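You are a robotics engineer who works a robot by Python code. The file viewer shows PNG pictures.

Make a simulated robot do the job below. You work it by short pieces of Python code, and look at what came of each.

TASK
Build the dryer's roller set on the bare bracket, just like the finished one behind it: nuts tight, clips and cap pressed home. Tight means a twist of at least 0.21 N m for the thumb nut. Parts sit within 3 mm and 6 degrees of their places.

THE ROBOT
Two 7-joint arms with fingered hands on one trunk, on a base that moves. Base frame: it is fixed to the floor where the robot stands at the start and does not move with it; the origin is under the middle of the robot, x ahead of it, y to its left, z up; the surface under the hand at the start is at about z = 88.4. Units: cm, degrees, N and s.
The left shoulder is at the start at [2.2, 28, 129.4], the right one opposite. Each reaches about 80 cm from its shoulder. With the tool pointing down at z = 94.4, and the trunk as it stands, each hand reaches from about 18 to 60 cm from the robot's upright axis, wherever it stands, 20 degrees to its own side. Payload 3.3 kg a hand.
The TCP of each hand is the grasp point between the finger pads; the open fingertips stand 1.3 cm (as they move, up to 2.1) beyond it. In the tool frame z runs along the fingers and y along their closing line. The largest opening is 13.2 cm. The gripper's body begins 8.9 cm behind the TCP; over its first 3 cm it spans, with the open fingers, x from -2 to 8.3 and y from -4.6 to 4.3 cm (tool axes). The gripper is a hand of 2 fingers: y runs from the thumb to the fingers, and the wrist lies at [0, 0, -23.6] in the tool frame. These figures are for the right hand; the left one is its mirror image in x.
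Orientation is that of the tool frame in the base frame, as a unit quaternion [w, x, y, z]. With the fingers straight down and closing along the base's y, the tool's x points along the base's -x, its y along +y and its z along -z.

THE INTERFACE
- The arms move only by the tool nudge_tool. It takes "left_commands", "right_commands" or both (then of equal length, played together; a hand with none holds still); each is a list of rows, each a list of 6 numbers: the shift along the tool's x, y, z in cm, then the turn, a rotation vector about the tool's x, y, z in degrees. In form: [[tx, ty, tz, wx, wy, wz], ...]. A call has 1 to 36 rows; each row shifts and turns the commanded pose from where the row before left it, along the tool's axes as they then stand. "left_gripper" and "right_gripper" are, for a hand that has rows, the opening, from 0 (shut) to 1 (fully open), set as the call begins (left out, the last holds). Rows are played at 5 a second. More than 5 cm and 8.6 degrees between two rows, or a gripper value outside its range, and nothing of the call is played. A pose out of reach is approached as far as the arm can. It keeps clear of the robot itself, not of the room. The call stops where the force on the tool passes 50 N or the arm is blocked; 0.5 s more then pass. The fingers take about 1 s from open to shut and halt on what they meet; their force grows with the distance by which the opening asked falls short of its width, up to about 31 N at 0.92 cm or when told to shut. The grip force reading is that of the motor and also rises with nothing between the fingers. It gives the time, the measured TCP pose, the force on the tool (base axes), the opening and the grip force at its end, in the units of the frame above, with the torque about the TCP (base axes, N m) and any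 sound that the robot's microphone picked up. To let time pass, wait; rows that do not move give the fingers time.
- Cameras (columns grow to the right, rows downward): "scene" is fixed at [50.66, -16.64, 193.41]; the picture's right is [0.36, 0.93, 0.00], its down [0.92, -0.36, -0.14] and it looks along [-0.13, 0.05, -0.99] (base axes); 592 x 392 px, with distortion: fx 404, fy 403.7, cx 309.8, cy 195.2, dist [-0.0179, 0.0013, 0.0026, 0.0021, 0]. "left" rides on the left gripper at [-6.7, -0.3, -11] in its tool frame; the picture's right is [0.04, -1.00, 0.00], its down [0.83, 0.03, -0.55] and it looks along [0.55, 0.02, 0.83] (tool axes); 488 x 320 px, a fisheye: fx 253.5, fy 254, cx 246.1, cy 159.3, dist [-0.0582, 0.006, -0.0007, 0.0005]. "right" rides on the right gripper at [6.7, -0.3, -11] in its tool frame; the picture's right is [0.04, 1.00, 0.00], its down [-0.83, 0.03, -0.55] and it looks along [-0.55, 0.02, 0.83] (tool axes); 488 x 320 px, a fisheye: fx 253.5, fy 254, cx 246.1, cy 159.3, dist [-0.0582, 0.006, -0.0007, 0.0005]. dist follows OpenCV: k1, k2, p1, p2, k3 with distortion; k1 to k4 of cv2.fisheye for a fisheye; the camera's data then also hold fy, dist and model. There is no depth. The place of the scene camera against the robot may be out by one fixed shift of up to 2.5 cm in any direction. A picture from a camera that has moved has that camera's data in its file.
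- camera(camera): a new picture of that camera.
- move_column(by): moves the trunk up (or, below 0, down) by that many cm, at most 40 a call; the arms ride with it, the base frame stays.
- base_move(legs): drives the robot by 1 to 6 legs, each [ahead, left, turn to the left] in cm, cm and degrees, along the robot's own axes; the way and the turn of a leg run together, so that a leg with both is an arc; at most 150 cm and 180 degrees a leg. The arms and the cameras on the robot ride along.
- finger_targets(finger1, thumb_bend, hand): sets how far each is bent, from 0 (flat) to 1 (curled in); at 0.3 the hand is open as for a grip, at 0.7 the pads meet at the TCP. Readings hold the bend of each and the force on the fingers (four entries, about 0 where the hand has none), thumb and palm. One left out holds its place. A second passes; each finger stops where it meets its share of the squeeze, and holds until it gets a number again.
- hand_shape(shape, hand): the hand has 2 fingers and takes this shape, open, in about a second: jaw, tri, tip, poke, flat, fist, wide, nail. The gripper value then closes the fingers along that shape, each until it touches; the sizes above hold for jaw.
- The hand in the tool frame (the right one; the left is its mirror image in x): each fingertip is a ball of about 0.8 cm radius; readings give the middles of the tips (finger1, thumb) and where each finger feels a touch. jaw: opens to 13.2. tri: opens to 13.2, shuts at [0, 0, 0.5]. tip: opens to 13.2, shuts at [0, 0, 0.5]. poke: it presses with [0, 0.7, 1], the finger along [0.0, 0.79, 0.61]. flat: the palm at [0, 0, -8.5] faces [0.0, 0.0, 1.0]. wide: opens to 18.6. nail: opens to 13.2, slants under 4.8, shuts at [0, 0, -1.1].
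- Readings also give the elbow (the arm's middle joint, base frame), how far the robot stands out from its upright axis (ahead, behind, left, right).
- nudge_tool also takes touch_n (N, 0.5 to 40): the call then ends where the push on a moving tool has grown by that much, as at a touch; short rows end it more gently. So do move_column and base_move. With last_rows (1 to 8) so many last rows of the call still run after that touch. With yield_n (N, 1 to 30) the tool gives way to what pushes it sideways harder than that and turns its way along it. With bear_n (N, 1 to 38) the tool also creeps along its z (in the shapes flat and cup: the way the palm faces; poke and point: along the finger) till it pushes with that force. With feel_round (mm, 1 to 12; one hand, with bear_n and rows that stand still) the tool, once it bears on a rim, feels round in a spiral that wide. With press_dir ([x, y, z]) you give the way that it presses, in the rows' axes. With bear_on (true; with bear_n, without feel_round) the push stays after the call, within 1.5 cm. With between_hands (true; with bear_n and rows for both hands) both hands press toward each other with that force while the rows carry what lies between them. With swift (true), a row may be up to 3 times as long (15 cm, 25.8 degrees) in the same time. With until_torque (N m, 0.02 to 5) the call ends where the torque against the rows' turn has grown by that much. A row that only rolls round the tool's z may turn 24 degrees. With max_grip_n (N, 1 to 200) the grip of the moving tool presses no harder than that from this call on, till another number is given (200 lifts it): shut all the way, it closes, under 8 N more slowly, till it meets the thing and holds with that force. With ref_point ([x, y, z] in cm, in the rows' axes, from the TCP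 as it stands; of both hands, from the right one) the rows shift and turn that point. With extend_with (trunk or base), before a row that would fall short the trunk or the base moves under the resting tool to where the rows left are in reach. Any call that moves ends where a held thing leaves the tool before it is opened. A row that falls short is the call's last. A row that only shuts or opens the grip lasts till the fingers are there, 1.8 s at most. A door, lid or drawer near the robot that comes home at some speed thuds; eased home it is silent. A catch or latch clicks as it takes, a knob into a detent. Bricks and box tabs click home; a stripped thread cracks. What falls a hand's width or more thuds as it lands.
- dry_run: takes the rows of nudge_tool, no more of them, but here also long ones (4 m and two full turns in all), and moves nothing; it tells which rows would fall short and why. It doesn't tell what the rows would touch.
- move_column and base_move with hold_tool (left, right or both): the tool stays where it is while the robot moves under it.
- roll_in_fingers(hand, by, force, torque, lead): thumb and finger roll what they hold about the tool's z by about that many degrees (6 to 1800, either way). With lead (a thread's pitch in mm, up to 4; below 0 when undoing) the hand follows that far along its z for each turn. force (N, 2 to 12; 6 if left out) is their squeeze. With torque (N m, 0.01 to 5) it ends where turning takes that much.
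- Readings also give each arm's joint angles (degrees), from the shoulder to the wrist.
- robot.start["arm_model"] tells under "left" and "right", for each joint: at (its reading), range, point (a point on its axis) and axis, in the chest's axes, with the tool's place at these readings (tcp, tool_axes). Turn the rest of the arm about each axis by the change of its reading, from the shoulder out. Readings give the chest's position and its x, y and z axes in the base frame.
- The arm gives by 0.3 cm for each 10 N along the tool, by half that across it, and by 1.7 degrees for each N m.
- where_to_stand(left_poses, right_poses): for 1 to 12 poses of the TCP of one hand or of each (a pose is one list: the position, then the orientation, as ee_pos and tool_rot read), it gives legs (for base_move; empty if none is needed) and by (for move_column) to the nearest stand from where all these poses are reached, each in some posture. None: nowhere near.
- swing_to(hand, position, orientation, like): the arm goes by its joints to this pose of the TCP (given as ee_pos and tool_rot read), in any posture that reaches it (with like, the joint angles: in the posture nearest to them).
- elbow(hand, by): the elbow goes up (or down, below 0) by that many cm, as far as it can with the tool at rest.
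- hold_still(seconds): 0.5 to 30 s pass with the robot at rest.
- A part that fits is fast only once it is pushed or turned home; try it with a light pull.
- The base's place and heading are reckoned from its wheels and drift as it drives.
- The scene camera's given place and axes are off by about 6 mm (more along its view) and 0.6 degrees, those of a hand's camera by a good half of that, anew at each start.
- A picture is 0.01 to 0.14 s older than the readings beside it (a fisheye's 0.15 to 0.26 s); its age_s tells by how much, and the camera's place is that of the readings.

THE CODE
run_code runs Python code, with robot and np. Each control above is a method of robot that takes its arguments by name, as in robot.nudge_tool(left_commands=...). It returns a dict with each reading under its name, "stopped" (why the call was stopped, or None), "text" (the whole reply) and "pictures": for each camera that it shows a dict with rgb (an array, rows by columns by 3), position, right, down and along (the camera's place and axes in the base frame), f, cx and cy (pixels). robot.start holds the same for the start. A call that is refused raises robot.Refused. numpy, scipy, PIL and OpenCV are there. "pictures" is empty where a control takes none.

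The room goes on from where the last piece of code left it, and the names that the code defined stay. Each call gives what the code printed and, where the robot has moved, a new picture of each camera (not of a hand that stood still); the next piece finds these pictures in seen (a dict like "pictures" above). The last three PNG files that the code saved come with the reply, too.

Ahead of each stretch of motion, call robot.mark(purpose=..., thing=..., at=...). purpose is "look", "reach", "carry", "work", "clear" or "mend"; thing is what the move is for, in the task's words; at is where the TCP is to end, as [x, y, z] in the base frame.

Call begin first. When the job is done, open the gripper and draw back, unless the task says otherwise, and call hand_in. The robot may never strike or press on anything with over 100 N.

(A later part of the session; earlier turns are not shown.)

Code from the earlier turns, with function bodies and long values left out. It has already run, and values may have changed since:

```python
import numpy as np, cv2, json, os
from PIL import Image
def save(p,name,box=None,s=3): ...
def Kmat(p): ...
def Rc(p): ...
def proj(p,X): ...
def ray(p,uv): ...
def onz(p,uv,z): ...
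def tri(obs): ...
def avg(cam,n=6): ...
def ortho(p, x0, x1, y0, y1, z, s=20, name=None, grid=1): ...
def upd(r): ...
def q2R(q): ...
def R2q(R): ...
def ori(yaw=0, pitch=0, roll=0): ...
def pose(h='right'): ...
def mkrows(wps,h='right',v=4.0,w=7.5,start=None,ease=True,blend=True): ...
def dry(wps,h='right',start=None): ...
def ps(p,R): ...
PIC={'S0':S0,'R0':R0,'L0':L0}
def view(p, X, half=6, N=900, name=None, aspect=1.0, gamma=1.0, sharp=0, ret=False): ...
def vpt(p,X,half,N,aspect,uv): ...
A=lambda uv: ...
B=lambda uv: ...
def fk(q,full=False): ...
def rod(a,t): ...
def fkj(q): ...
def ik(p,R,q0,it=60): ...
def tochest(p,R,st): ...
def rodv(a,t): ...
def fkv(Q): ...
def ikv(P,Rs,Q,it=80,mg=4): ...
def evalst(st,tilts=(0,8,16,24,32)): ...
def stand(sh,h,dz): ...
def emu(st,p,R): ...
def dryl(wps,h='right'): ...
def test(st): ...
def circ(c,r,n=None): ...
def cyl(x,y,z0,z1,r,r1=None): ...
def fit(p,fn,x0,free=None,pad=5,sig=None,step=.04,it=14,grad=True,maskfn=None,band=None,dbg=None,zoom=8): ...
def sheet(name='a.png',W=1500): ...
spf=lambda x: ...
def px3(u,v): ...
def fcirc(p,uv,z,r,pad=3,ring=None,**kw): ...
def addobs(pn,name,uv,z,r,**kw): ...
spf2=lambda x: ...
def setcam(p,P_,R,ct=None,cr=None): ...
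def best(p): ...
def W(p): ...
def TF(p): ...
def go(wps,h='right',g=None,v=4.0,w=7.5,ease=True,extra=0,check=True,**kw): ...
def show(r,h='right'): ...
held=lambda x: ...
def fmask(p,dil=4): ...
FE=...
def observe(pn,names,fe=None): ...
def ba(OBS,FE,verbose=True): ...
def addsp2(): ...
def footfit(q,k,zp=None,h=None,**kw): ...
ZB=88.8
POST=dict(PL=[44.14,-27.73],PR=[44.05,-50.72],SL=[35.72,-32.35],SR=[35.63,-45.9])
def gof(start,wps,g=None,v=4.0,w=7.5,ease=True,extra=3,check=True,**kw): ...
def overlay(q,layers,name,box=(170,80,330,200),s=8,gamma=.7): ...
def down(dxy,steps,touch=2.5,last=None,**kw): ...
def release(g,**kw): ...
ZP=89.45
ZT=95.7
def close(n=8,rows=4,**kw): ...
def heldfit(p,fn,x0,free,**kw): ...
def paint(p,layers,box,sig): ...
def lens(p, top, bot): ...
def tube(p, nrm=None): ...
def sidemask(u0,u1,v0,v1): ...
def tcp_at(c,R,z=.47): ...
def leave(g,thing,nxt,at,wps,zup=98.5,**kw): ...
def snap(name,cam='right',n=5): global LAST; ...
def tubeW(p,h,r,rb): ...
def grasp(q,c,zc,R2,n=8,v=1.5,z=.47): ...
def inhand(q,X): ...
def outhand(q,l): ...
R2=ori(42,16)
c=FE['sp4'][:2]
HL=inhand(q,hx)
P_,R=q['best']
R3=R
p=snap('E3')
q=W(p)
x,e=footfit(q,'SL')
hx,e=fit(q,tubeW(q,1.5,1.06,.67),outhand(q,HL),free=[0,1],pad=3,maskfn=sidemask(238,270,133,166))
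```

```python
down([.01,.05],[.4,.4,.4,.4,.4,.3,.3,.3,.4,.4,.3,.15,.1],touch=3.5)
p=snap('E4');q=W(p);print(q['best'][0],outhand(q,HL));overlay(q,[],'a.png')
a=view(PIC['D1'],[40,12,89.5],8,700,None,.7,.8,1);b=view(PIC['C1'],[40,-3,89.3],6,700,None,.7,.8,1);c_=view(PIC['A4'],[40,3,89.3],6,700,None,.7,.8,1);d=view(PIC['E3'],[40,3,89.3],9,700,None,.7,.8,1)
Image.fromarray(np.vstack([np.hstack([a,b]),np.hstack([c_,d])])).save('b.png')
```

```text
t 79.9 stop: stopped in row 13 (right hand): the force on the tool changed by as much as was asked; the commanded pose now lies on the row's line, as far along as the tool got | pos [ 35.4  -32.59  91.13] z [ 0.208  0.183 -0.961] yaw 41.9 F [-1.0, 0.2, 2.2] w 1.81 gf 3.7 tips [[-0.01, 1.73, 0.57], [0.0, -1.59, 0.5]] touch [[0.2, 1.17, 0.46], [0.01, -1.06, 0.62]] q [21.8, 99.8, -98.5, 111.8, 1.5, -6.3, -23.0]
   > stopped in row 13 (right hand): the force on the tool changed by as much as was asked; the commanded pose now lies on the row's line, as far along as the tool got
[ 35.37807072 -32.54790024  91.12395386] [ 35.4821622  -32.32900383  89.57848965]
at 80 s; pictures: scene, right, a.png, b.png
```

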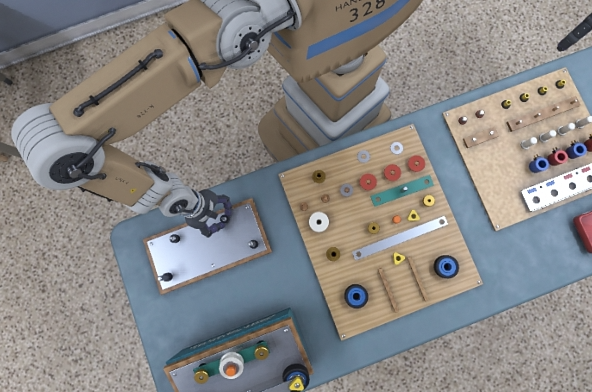

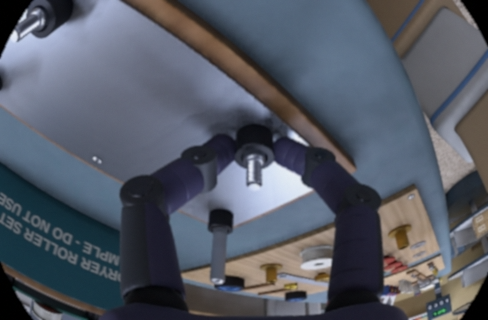

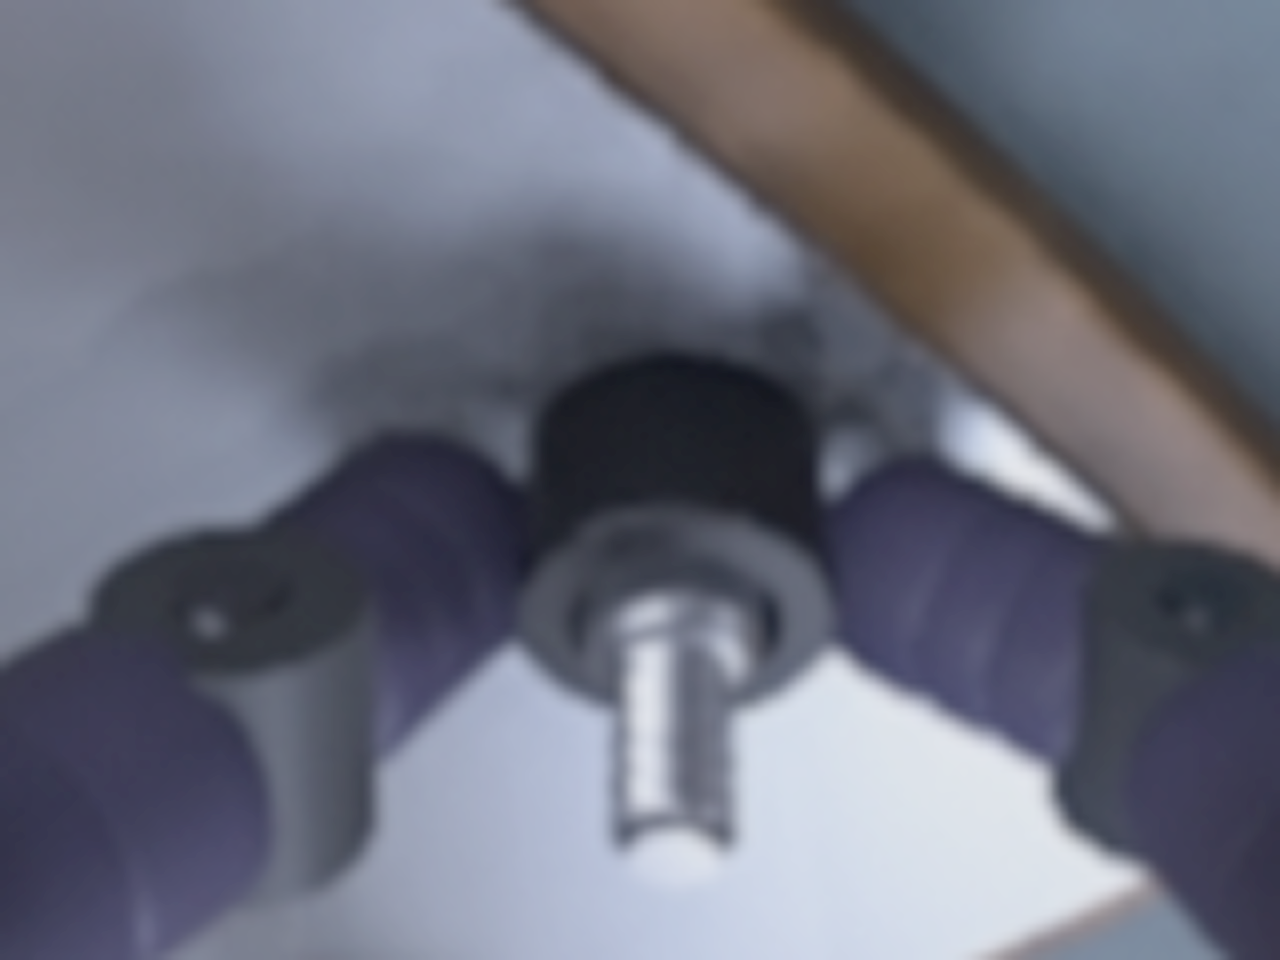

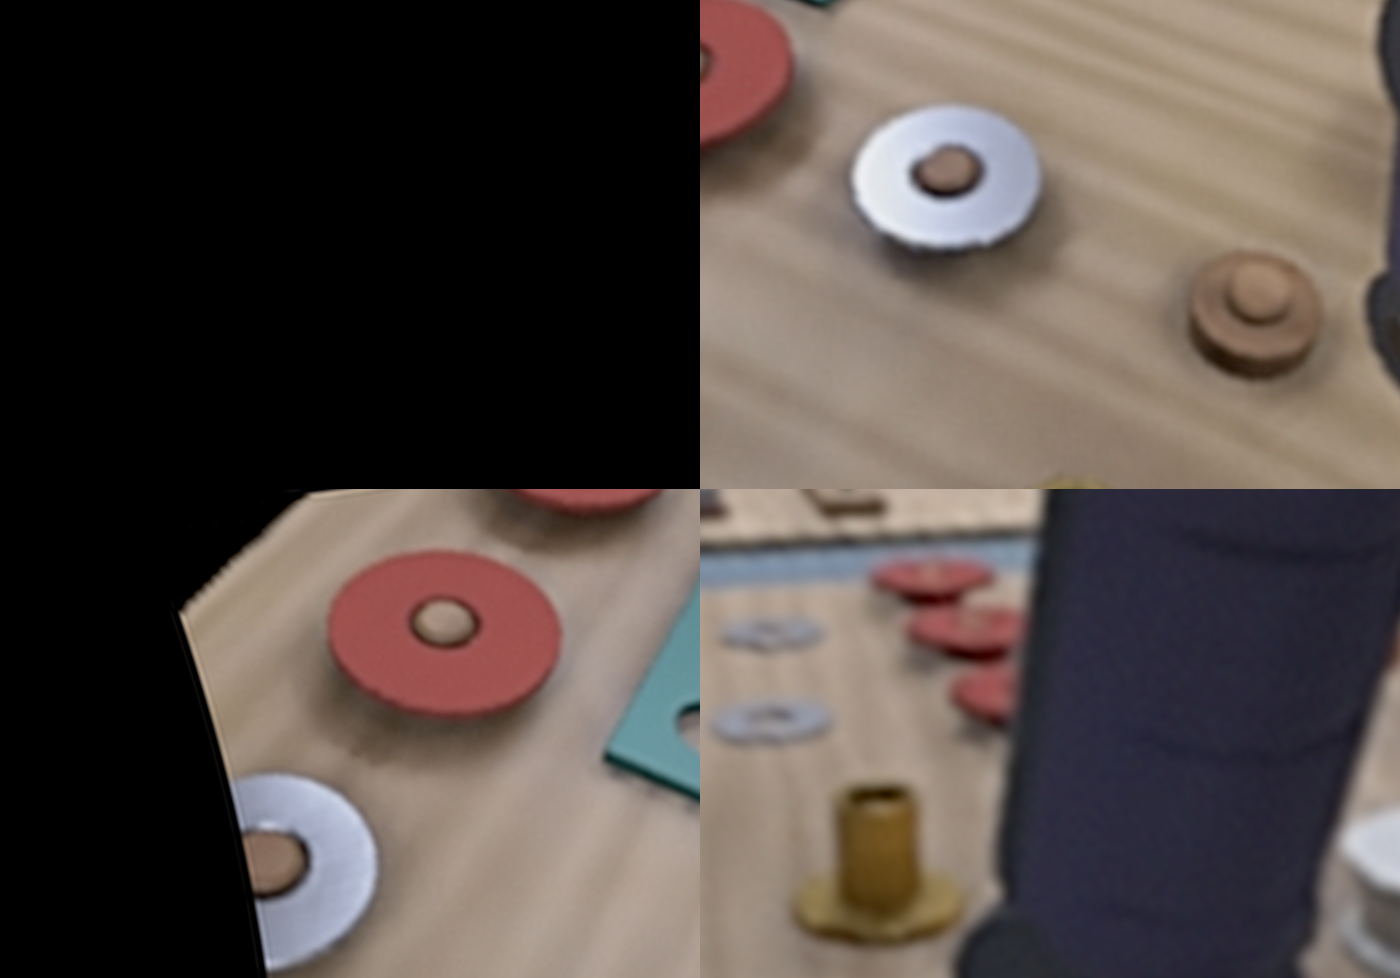

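```python
POST['SL']=[35.55,-32.33]
R2=ori(45,0);c=FE['r1'][:2]
leave(.25,'spacer','red washer',[*c,90],[([36,-18,97],ori(43,8)),([*c,95],R2)],zup=96,extra=0)
r=upd(robot.hand_shape(shape='nail',hand='right'));show(r)
go([([*c,92.5],R2)],g=4.8/13.2,v=1,extra=4)
p=snap('F1');q=W(p);save(p,'a.png',(110,50,400,240),5)
```

```text
t 81.4 stop: None | pos [ 35.45 -32.45  91.04] z [ 0.208  0.183 -0.961] yaw 41.9 F [-0.22, 0.0, 1.22] w 2.81 gf 0.1 tips [[0.01, 1.72, 0.3], [-0.04, -1.97, 0.25]] touch [[-0.03, 1.14, 0.34], None] q [21.8, 99.7, -98.6, 111.7, 1.6, -6.4, -23.0]
t 84.5 stop: None | pos [40.19  5.54 94.92] z [ 0.001 -0.002 -1.   ] yaw 44.9 F [0.6, 0.5, 0.4] w 3.31 gf 0.0 tips [[0.01, 2.51, 0.49], [-0.03, -2.49, 0.49]] touch None q [80.5, 22.2, -109.5, 107.8, -70.5, -15.6, 59.4]
t 85.4 stop: None | pos [40.1   5.59 94.85] z [ 0.  0. -1.] yaw 44.9 F [-0.5, 0.0, -0.2] w 12.6 gf 0.2 tips [[0.06, 7.12, 0.58], [0.01, -7.26, 0.65]] touch None q [80.4, 22.2, -109.4, 107.6, -70.5, -15.6, 59.3]
t 88.1 stop: None | pos [40.03  5.35 92.55] z [ 0.  0. -1.] yaw 44.9 F [0.0, -0.38, 0.05] w 4.9 gf 0.1 tips [[-0.03, 3.25, -1.1], [-0.04, -3.31, -1.08]] touch None q [77.3, 21.9, -110.8, 104.1, -67.8, -17.8, 55.8]
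at 88 s; pictures: scene, right, a.png
```

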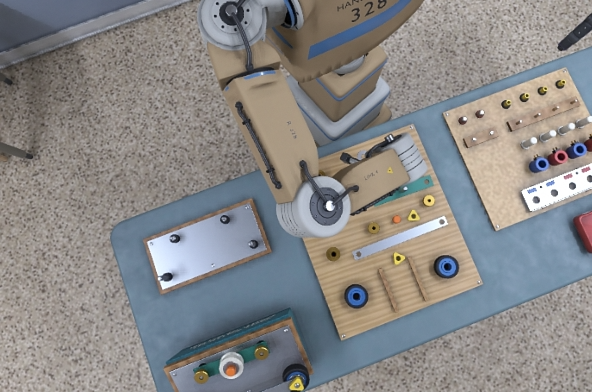

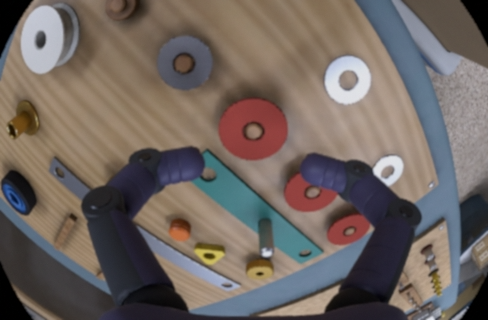

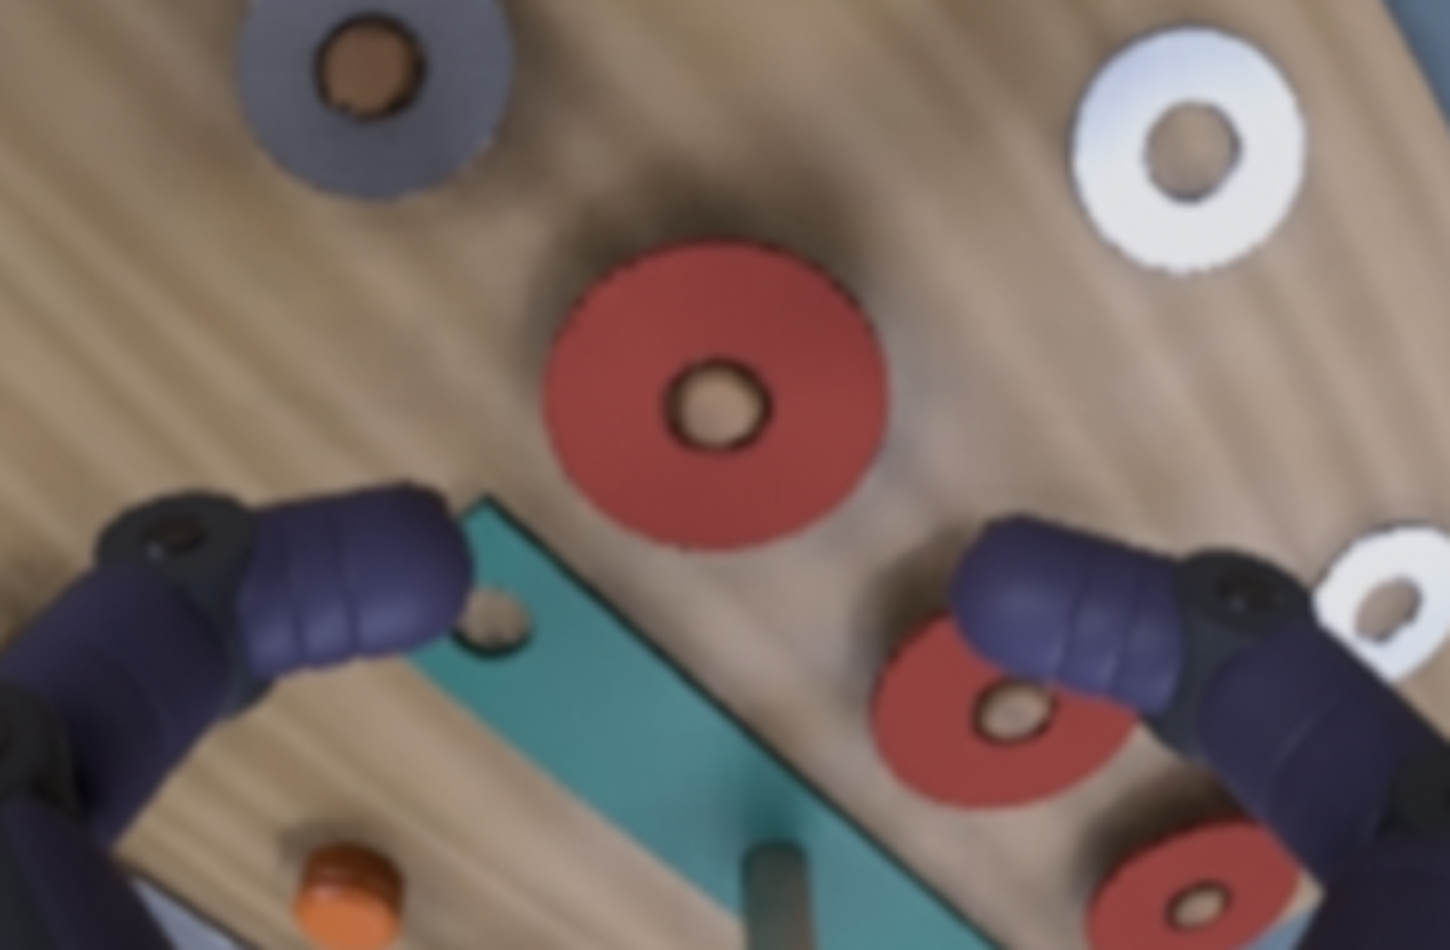

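```python
def disc(z,t,r,ri=None):
    def fn(x):
        rr=x[2] if len(x)>2 else r
        L=[cyl(x[0],x[1],z-t,z,rr)]
        if ri: L.append(circ((x[0],x[1],z),ri))
        return L
    return fn
def redfit(q,c,z,**kw):
    X=np.array([*c,z])
    def mf(p):
        m=np.ones((320,488),np.uint8);cv2.fillConvexPoly(m,cv2.convexHull(np.round(proj(p,circ(X,1.3))).astype(np.int32)),0);return (m>0)&fmask(p,2)
    return fit(q,disc(z,.2,2.16),[*c,2.16],pad=3,maskfn=mf,**kw)
x,e=redfit(q,c,89.62);print(x,e,q['best'][0]);sheet('b.png')
d=x[:2]-(q['best'][0]+q['best'][1]@[0,-.03,3])[:2];print(d)
down(d,[.5]*5+[.3,.2]+[.12]*10,touch=2.5)
p=snap('F2');q=W(p);print(q['best'][0]);save(p,'a.png',(110,50,400,240),5)
```

```text
[40.141  5.481  2.131] 9.6 [40.08061466  5.34941214 92.55329859]
[0.03957021 0.15304529]
t 91.7 stop: None | pos [40.09  5.48 88.41] z [ 0.  0. -1.] yaw 44.9 F [0.9, -0.6, 3.2] w 4.88 gf 0.2 tips [[-0.03, 3.25, -1.1], [-0.04, -3.31, -1.08]] touch [[-0.01, 2.78, -0.24], [-0.01, -2.81, -0.3]] q [72.0, 20.2, -112.8, 96.4, -62.6, -20.2, 49.7]
[40.09041791  5.38240822 88.44979106]
at 92 s; pictures: scene, right, b.png, a.png
```

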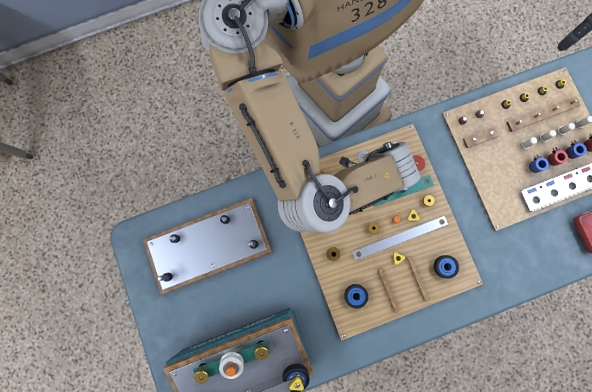

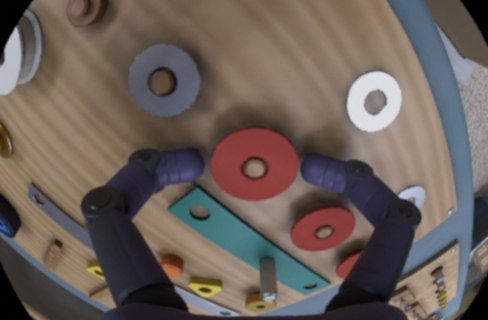

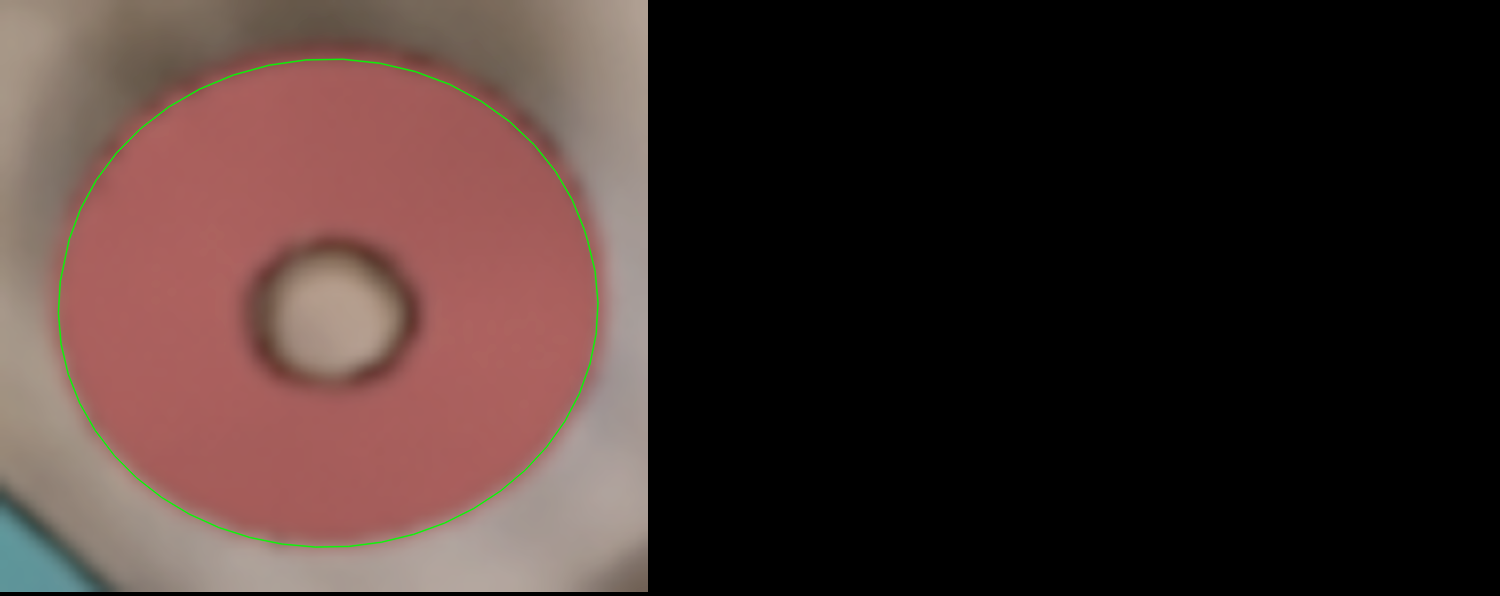

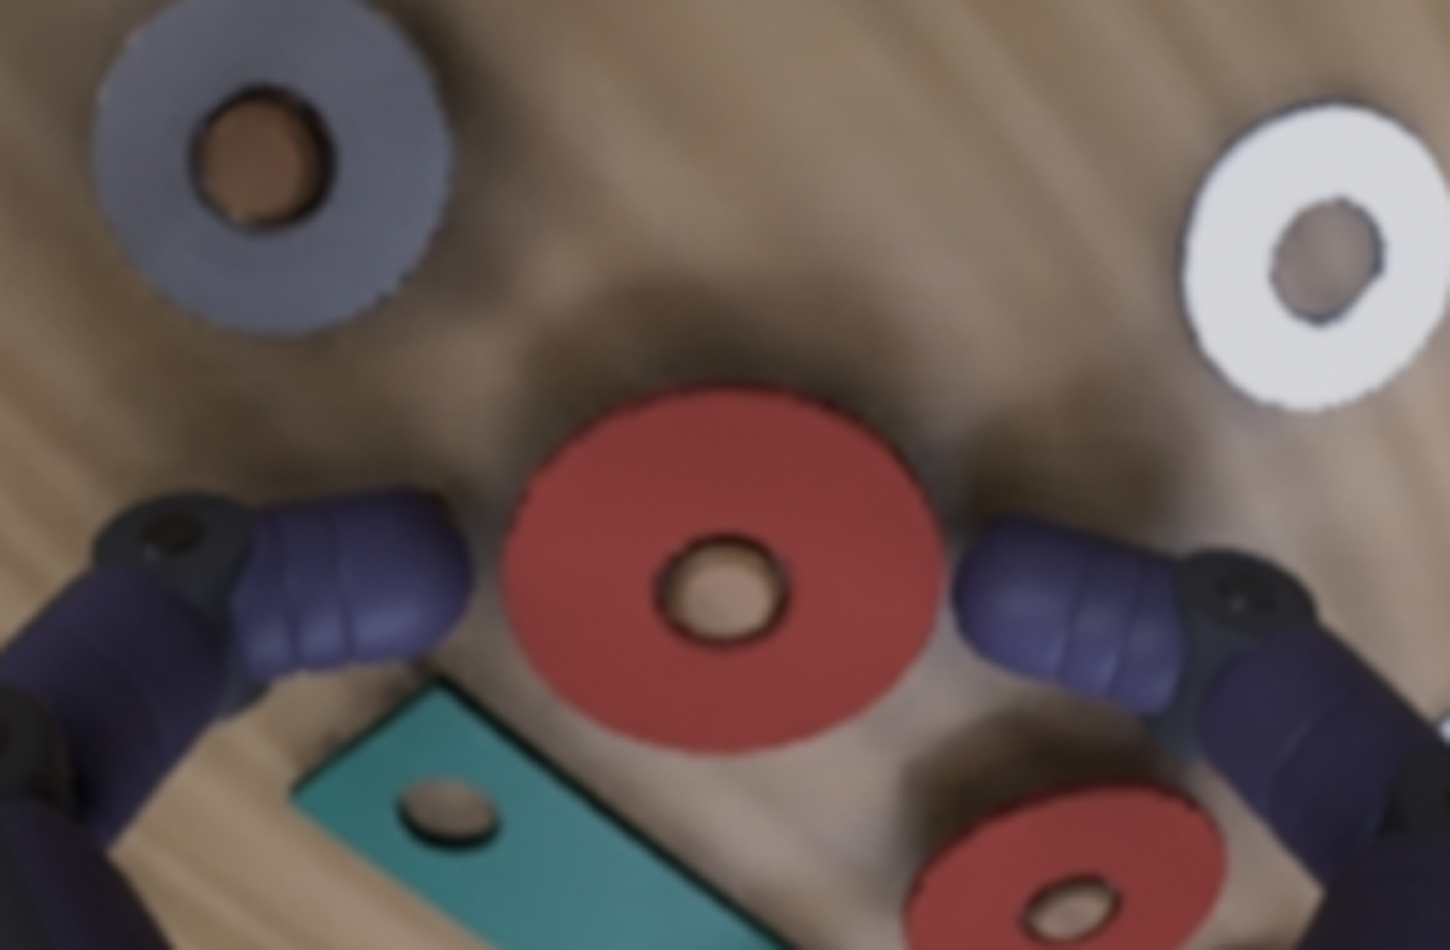

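```python
def redfit(q,c,z,free=None,**kw):
    X=np.array([*c,z])
    def mf(p):
        m=np.ones((320,488),np.uint8);cv2.fillConvexPoly(m,cv2.convexHull(np.round(proj(p,circ(X,1.3))).astype(np.int32)),0);return (m>0)&fmask(p,2)
    return fit(q,lambda v:[circ((v[0],v[1],z),v[2])],[*c,2.16],free=free,pad=3,maskfn=mf,**kw)
x,e=redfit(q,x[:2],89.58);print(x,e,inhand(q,[x[0],x[1],89.58]))
r=upd(robot.nudge_tool(right_commands=[[0,.08,-.1,0,0,0]]+[[0]*6]*3,right_gripper=0,max_grip_n=6));show(r)
robot.mark(purpose='carry',thing='red washer',at=[44.2,-27.8,90.2])
r=upd(robot.nudge_tool(right_commands=[[0,0,-.4,0,0,0]]+[[0,0,-.8,0,0,0]]*3+[[0]*6]*2));show(r)
p=snap('F3');q=W(p);print(q['best'][0]);save(p,'a.png',(110,50,400,240),5)
```

```text
[40.059  5.422  2.158] 5.1 [-0.00603894  0.05131967 -1.13015781]
t 93.0 stop: None | pos [40.07  5.53 88.45] z [ 0.  0. -1.] yaw 44.9 F [-0.02, -0.15, 0.69] w 3.81 gf 6.1 tips [[0.0, 2.66, -1.13], [0.05, -2.7, -1.07]] touch [[-0.1, 2.11, -1.04], [0.1, -2.06, -1.1]] q [72.0, 20.2, -112.7, 96.5, -62.7, -20.2, 49.8]
t 94.3 stop: None | pos [40.04  5.53 91.38] z [ 0.  0. -1.] yaw 44.8 F [0.16, -0.1, 0.2] w 3.79 gf 6.2 tips [[0.0, 2.66, -1.13], [0.05, -2.7, -1.07]] touch [[-0.13, 2.11, -1.1], [0.13, -2.03, -1.14]] q [75.3, 21.5, -110.7, 102.0, -66.9, -19.0, 54.1]
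[40.0195558   5.46203059 91.39885394]
at 94 s; pictures: scene, right, a.png
```

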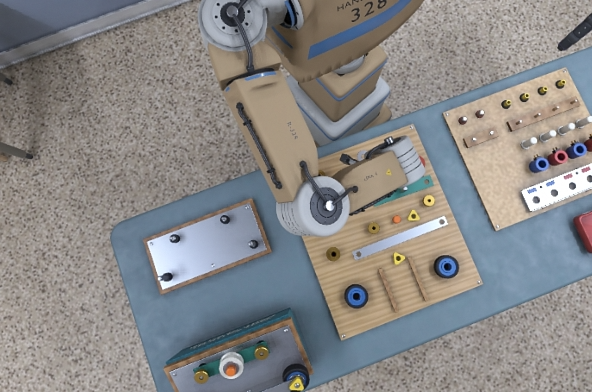

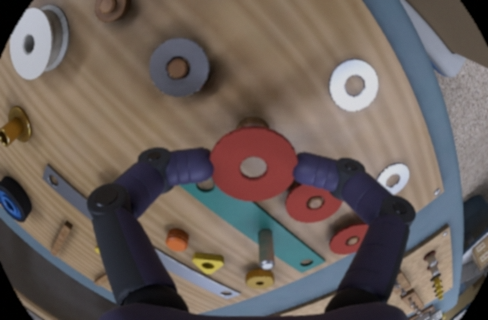

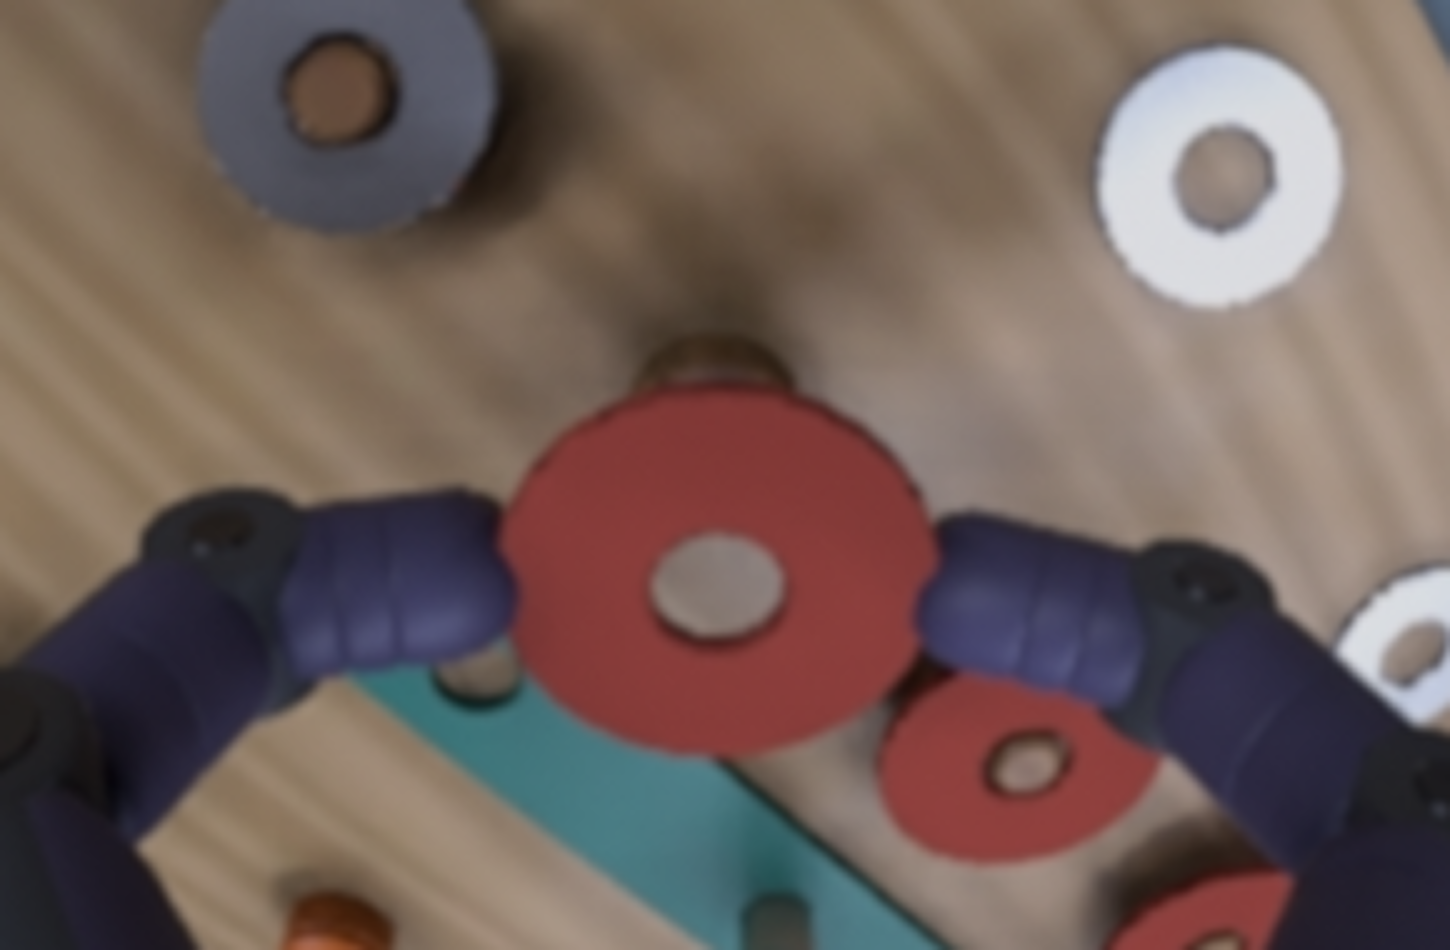

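```python
def ringheld(q,X,r,ri,t=.15,mask=None,free=[0,1],tilt=False):
    def fn(v):
        n=[v[3],v[4],1];c=np.array(v[:3]);nn=np.array(n)/np.linalg.norm(n)
        top=circ(c,ri,n);l=lens(q,top,circ(c-nn*t,ri,n))
        return [np.vstack([circ(c,r,n),circ(c-nn*t,r,n)]),circ(c,r,n),top,l if len(l)>2 else top[:3]*.001+c*.999]
    def mf(p):
        uv=proj(p,X)[0];m=np.ones((320,488),bool);w=r*253/np.linalg.norm(np.array(X)-p['position'])-9
        m[int(uv[1]-20):int(uv[1]+22),:int(uv[0]-w)]=False;m[int(uv[1]-20):int(uv[1]+22),int(uv[0]+w):]=False;return m
    return fit(q,fn,[*X,0,0],free=free+([3,4] if tilt else []),pad=3,maskfn=mf,step=[.04,.04,.04,.02,.02],zoom=6)
def posttop(q,c,zt=None,rp=.55,L=3.0,free=[0,1],zoom=8,mask=None):
    zt=ZT if zt is None else zt
    def fn(v): return [cyl(v[0],v[1],v[2]-L-2,v[2]-.35,v[3]),cyl(v[0],v[1],v[2]-.35,v[2],v[3],.36),circ(v[:3],.36)]
    def mf(p):
        m=np.zeros((320,488),np.uint8);cv2.fillConvexPoly(m,cv2.convexHull(np.round(proj(p,cyl(c[0],c[1],zt-L+1,zt,.85))).astype(np.int32)),1)
        m=m>0
        return m if mask is None else m&mask
    return fit(q,fn,[c[0],c[1],zt,rp],free=free,pad=3,maskfn=mf,step=.03,it=21,zoom=zoom)
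def notheld(q,X,r,t=.3):
    m=np.ones((320,488),np.uint8);cv2.fillConvexPoly(m,cv2.convexHull(np.round(proj(q,cyl(X[0],X[1],X[2]-t,X[2],r+.12))).astype(np.int32)),0);return m>0
P_,R=q['best'];hx,e=ringheld(q,outhand(q,[0,0,-1.13]),2.16,.66,tilt=True);print(hx,e);HL=inhand(q,hx[:3]);print(HL)
R3=ori(0)
gof((P_,R),[(P_+[0,-1,3],R),([43,-15,99.5],ori(15)),(np.r_[POST['PL'],101.2]-R3@HL+[0,.2,0],R3)])
p=snap('F4');q=W(p);hx,e=ringheld(q,outhand(q,HL),2.16,.66,tilt=True);print('part',hx,e,outhand(q,HL))
x,e=posttop(q,POST['PL'],mask=notheld(q,hx,2.16));print('top',x,e,'d',x[:2]-hx[:2]);sheet('b.png')
overlay(q,[cyl(x[0],x[1],ZP+1.5,ZT,.55),cyl(x[0],x[1],ZP,ZP+1.5,1.06)],'a.png',box=(175,60,335,200));
```

```text
[ 4.0036e+01  5.4500e+00  9.2529e+01 -4.0000e-03 -3.3000e-02] 12.6
[-0.00323747 -0.02063411 -1.13013672]
t 98.0 stop: None | pos [ 44.24 -27.41 100.02] z [ 0.002 -0.002 -1.   ] yaw 0.3 F [-0.02, -0.29, -0.06] w 3.75 gf 5.9 tips [[0.0, 2.66, -1.13], [0.05, -2.7, -1.07]] touch [[-0.1, 2.12, -1.1], [0.11, -2.13, -1.12]] q [86.5, 88.1, -105.8, 114.0, -72.2, -8.1, 44.2]
part [ 4.42730e+01 -2.74230e+01  1.01084e+02 -3.40000e-02  8.00000e-03] 6.7 [ 44.27112537 -27.42258007 101.08411375]
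top [ 44.271 -27.658  95.7     0.55 ] 25.9 d [-0.002 -0.235]
at 98 s; pictures: scene, right, b.png, a.png
```

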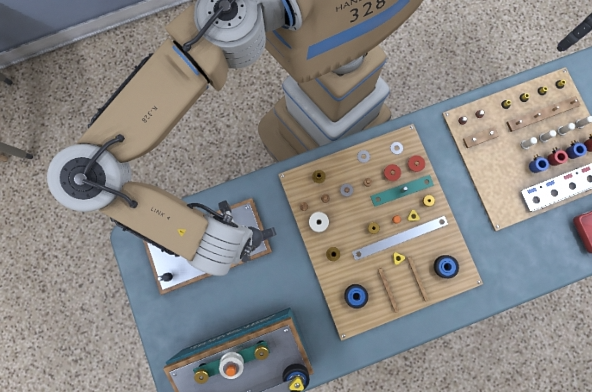

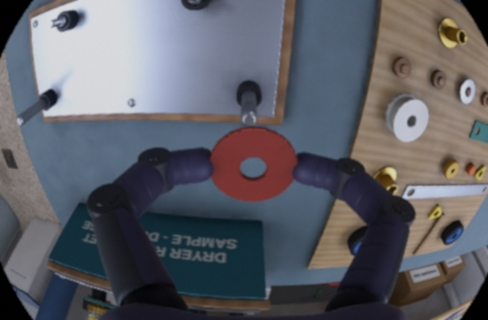

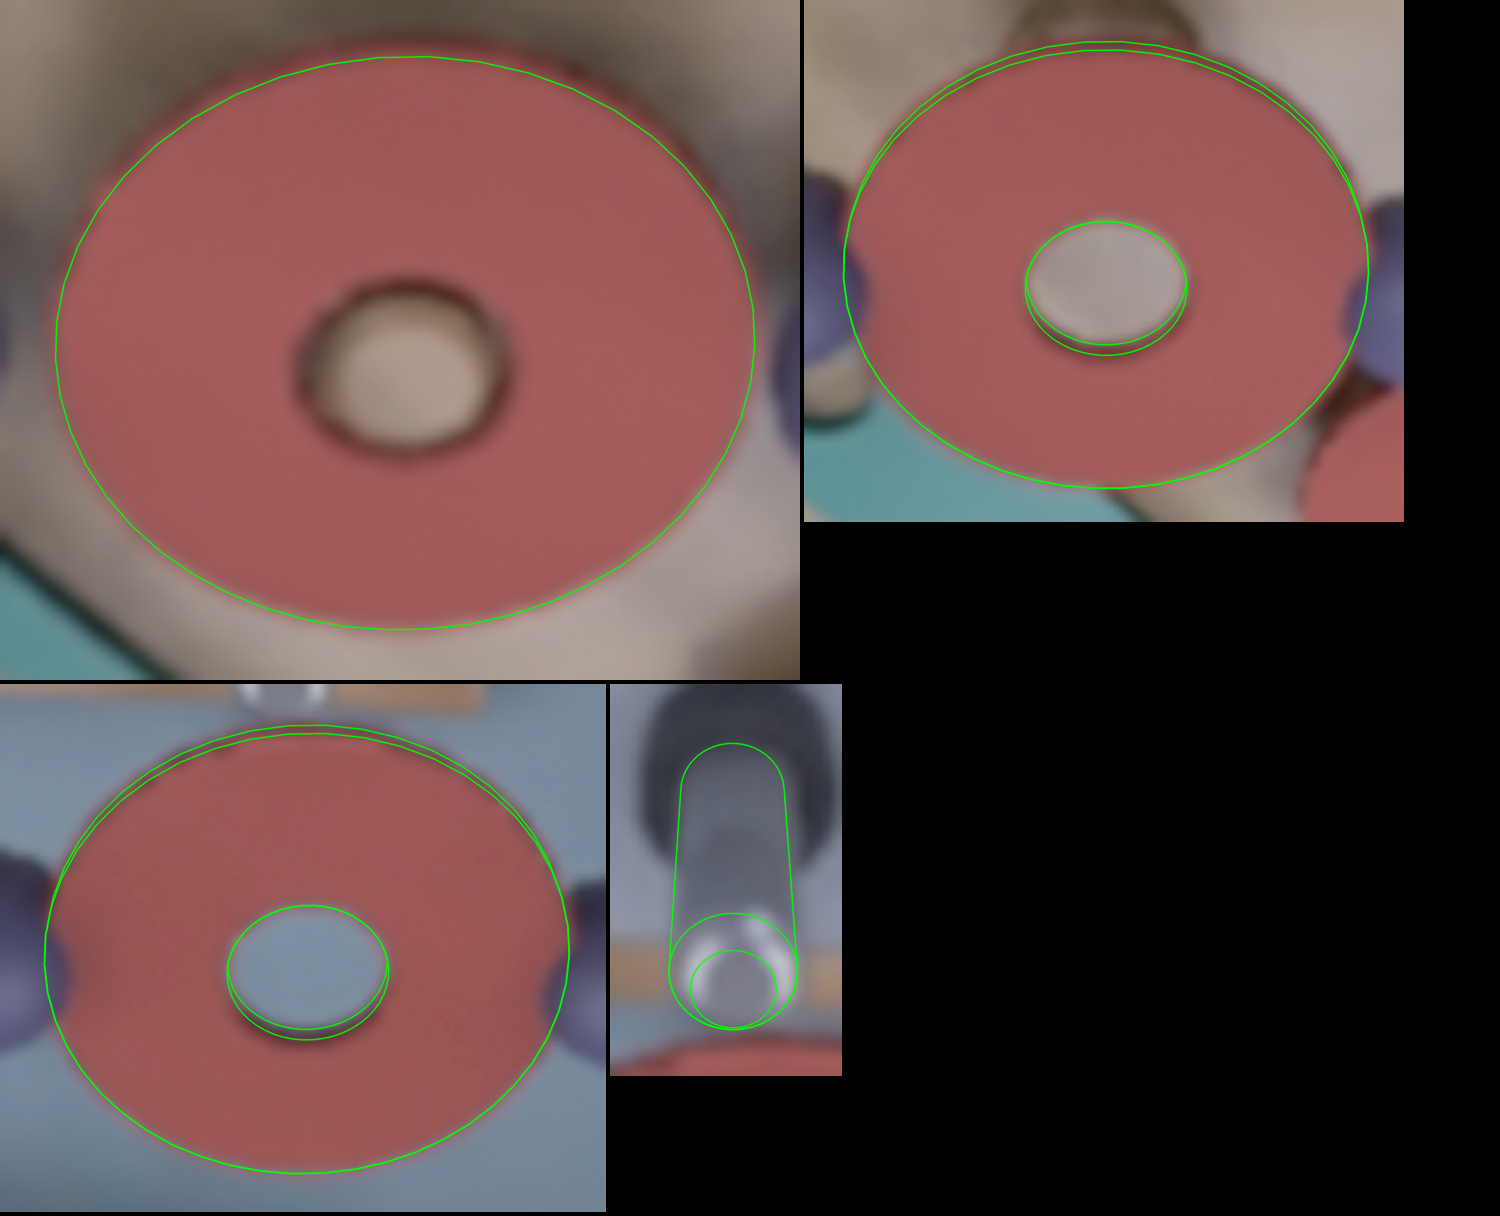

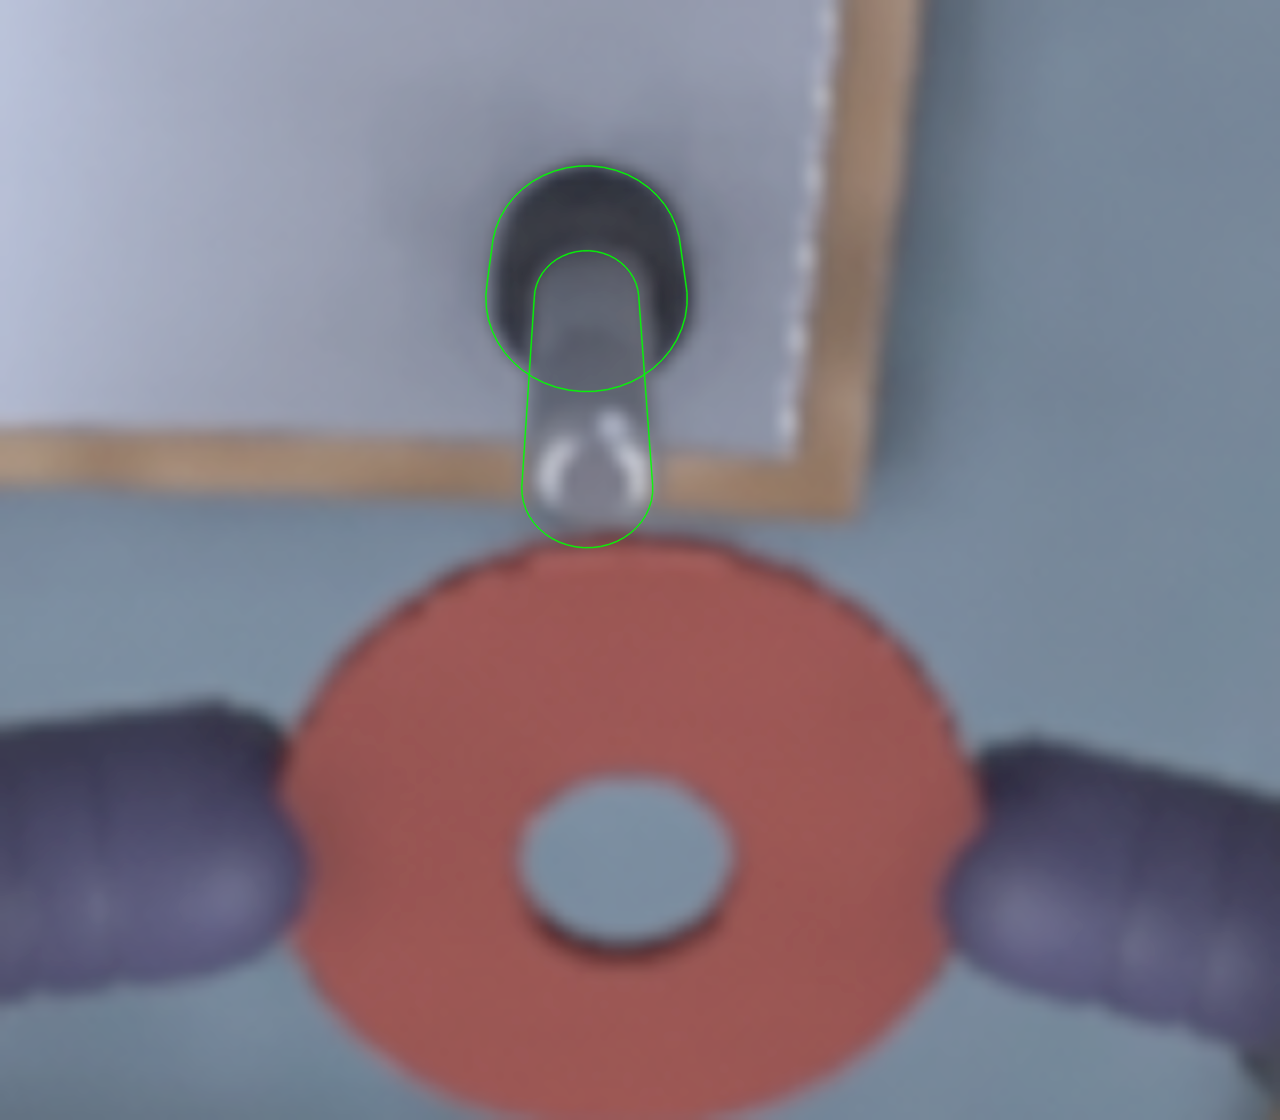

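```python
def steps(total,slow=(),end=.5,over=.3,fast=.5,s=.22,e=.12):
    # rows of a descent: slow inside the given stretches and at the end
    out=[];d=0
    while d<total+over-1e-6:
        st=e if d>=total-end else (s if any(a<=d<b for a,b in slow) else fast)
        nxt=min([a for a,b in slow if a>d+1e-6]+([total-end] if d<total-end-1e-6 else [])+[1e9])
        st=min(st,max(nxt-d,e));out.append(st);d+=st
    return out
s_=steps(hx[2]-91.1,[(hx[2]-.15-ZT-.2,hx[2]-.15-ZT+.6)]);print(len(s_))
down([0,-.22],s_,touch=3)
p=snap('F5');q=W(p);print(q['best'][0],outhand(q,HL));overlay(q,[],'a.png',box=(175,90,335,230));
```

```text
29
t 102.1 stop: stopped in row 18 (right hand): the held thing left the tool; the commanded pose is now the measured one | pos [ 44.29 -27.65  93.4 ] z [ 0.002 -0.002 -1.   ] yaw 0.3 F [0.1, -0.4, -0.2] w 1.56 gf 0.1 tips [[0.07, 1.38, -1.06], [0.02, -1.75, -1.05]] touch None q [75.5, 82.3, -111.2, 105.3, -55.6, -11.0, 39.6]
   > stopped in row 18 (right hand): the held thing left the tool; the commanded pose is now the measured one
[ 44.31053924 -27.63248727  93.34544751] [ 44.31321866 -27.65086775  94.47562459]
at 102 s; pictures: scene, right, a.png
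```

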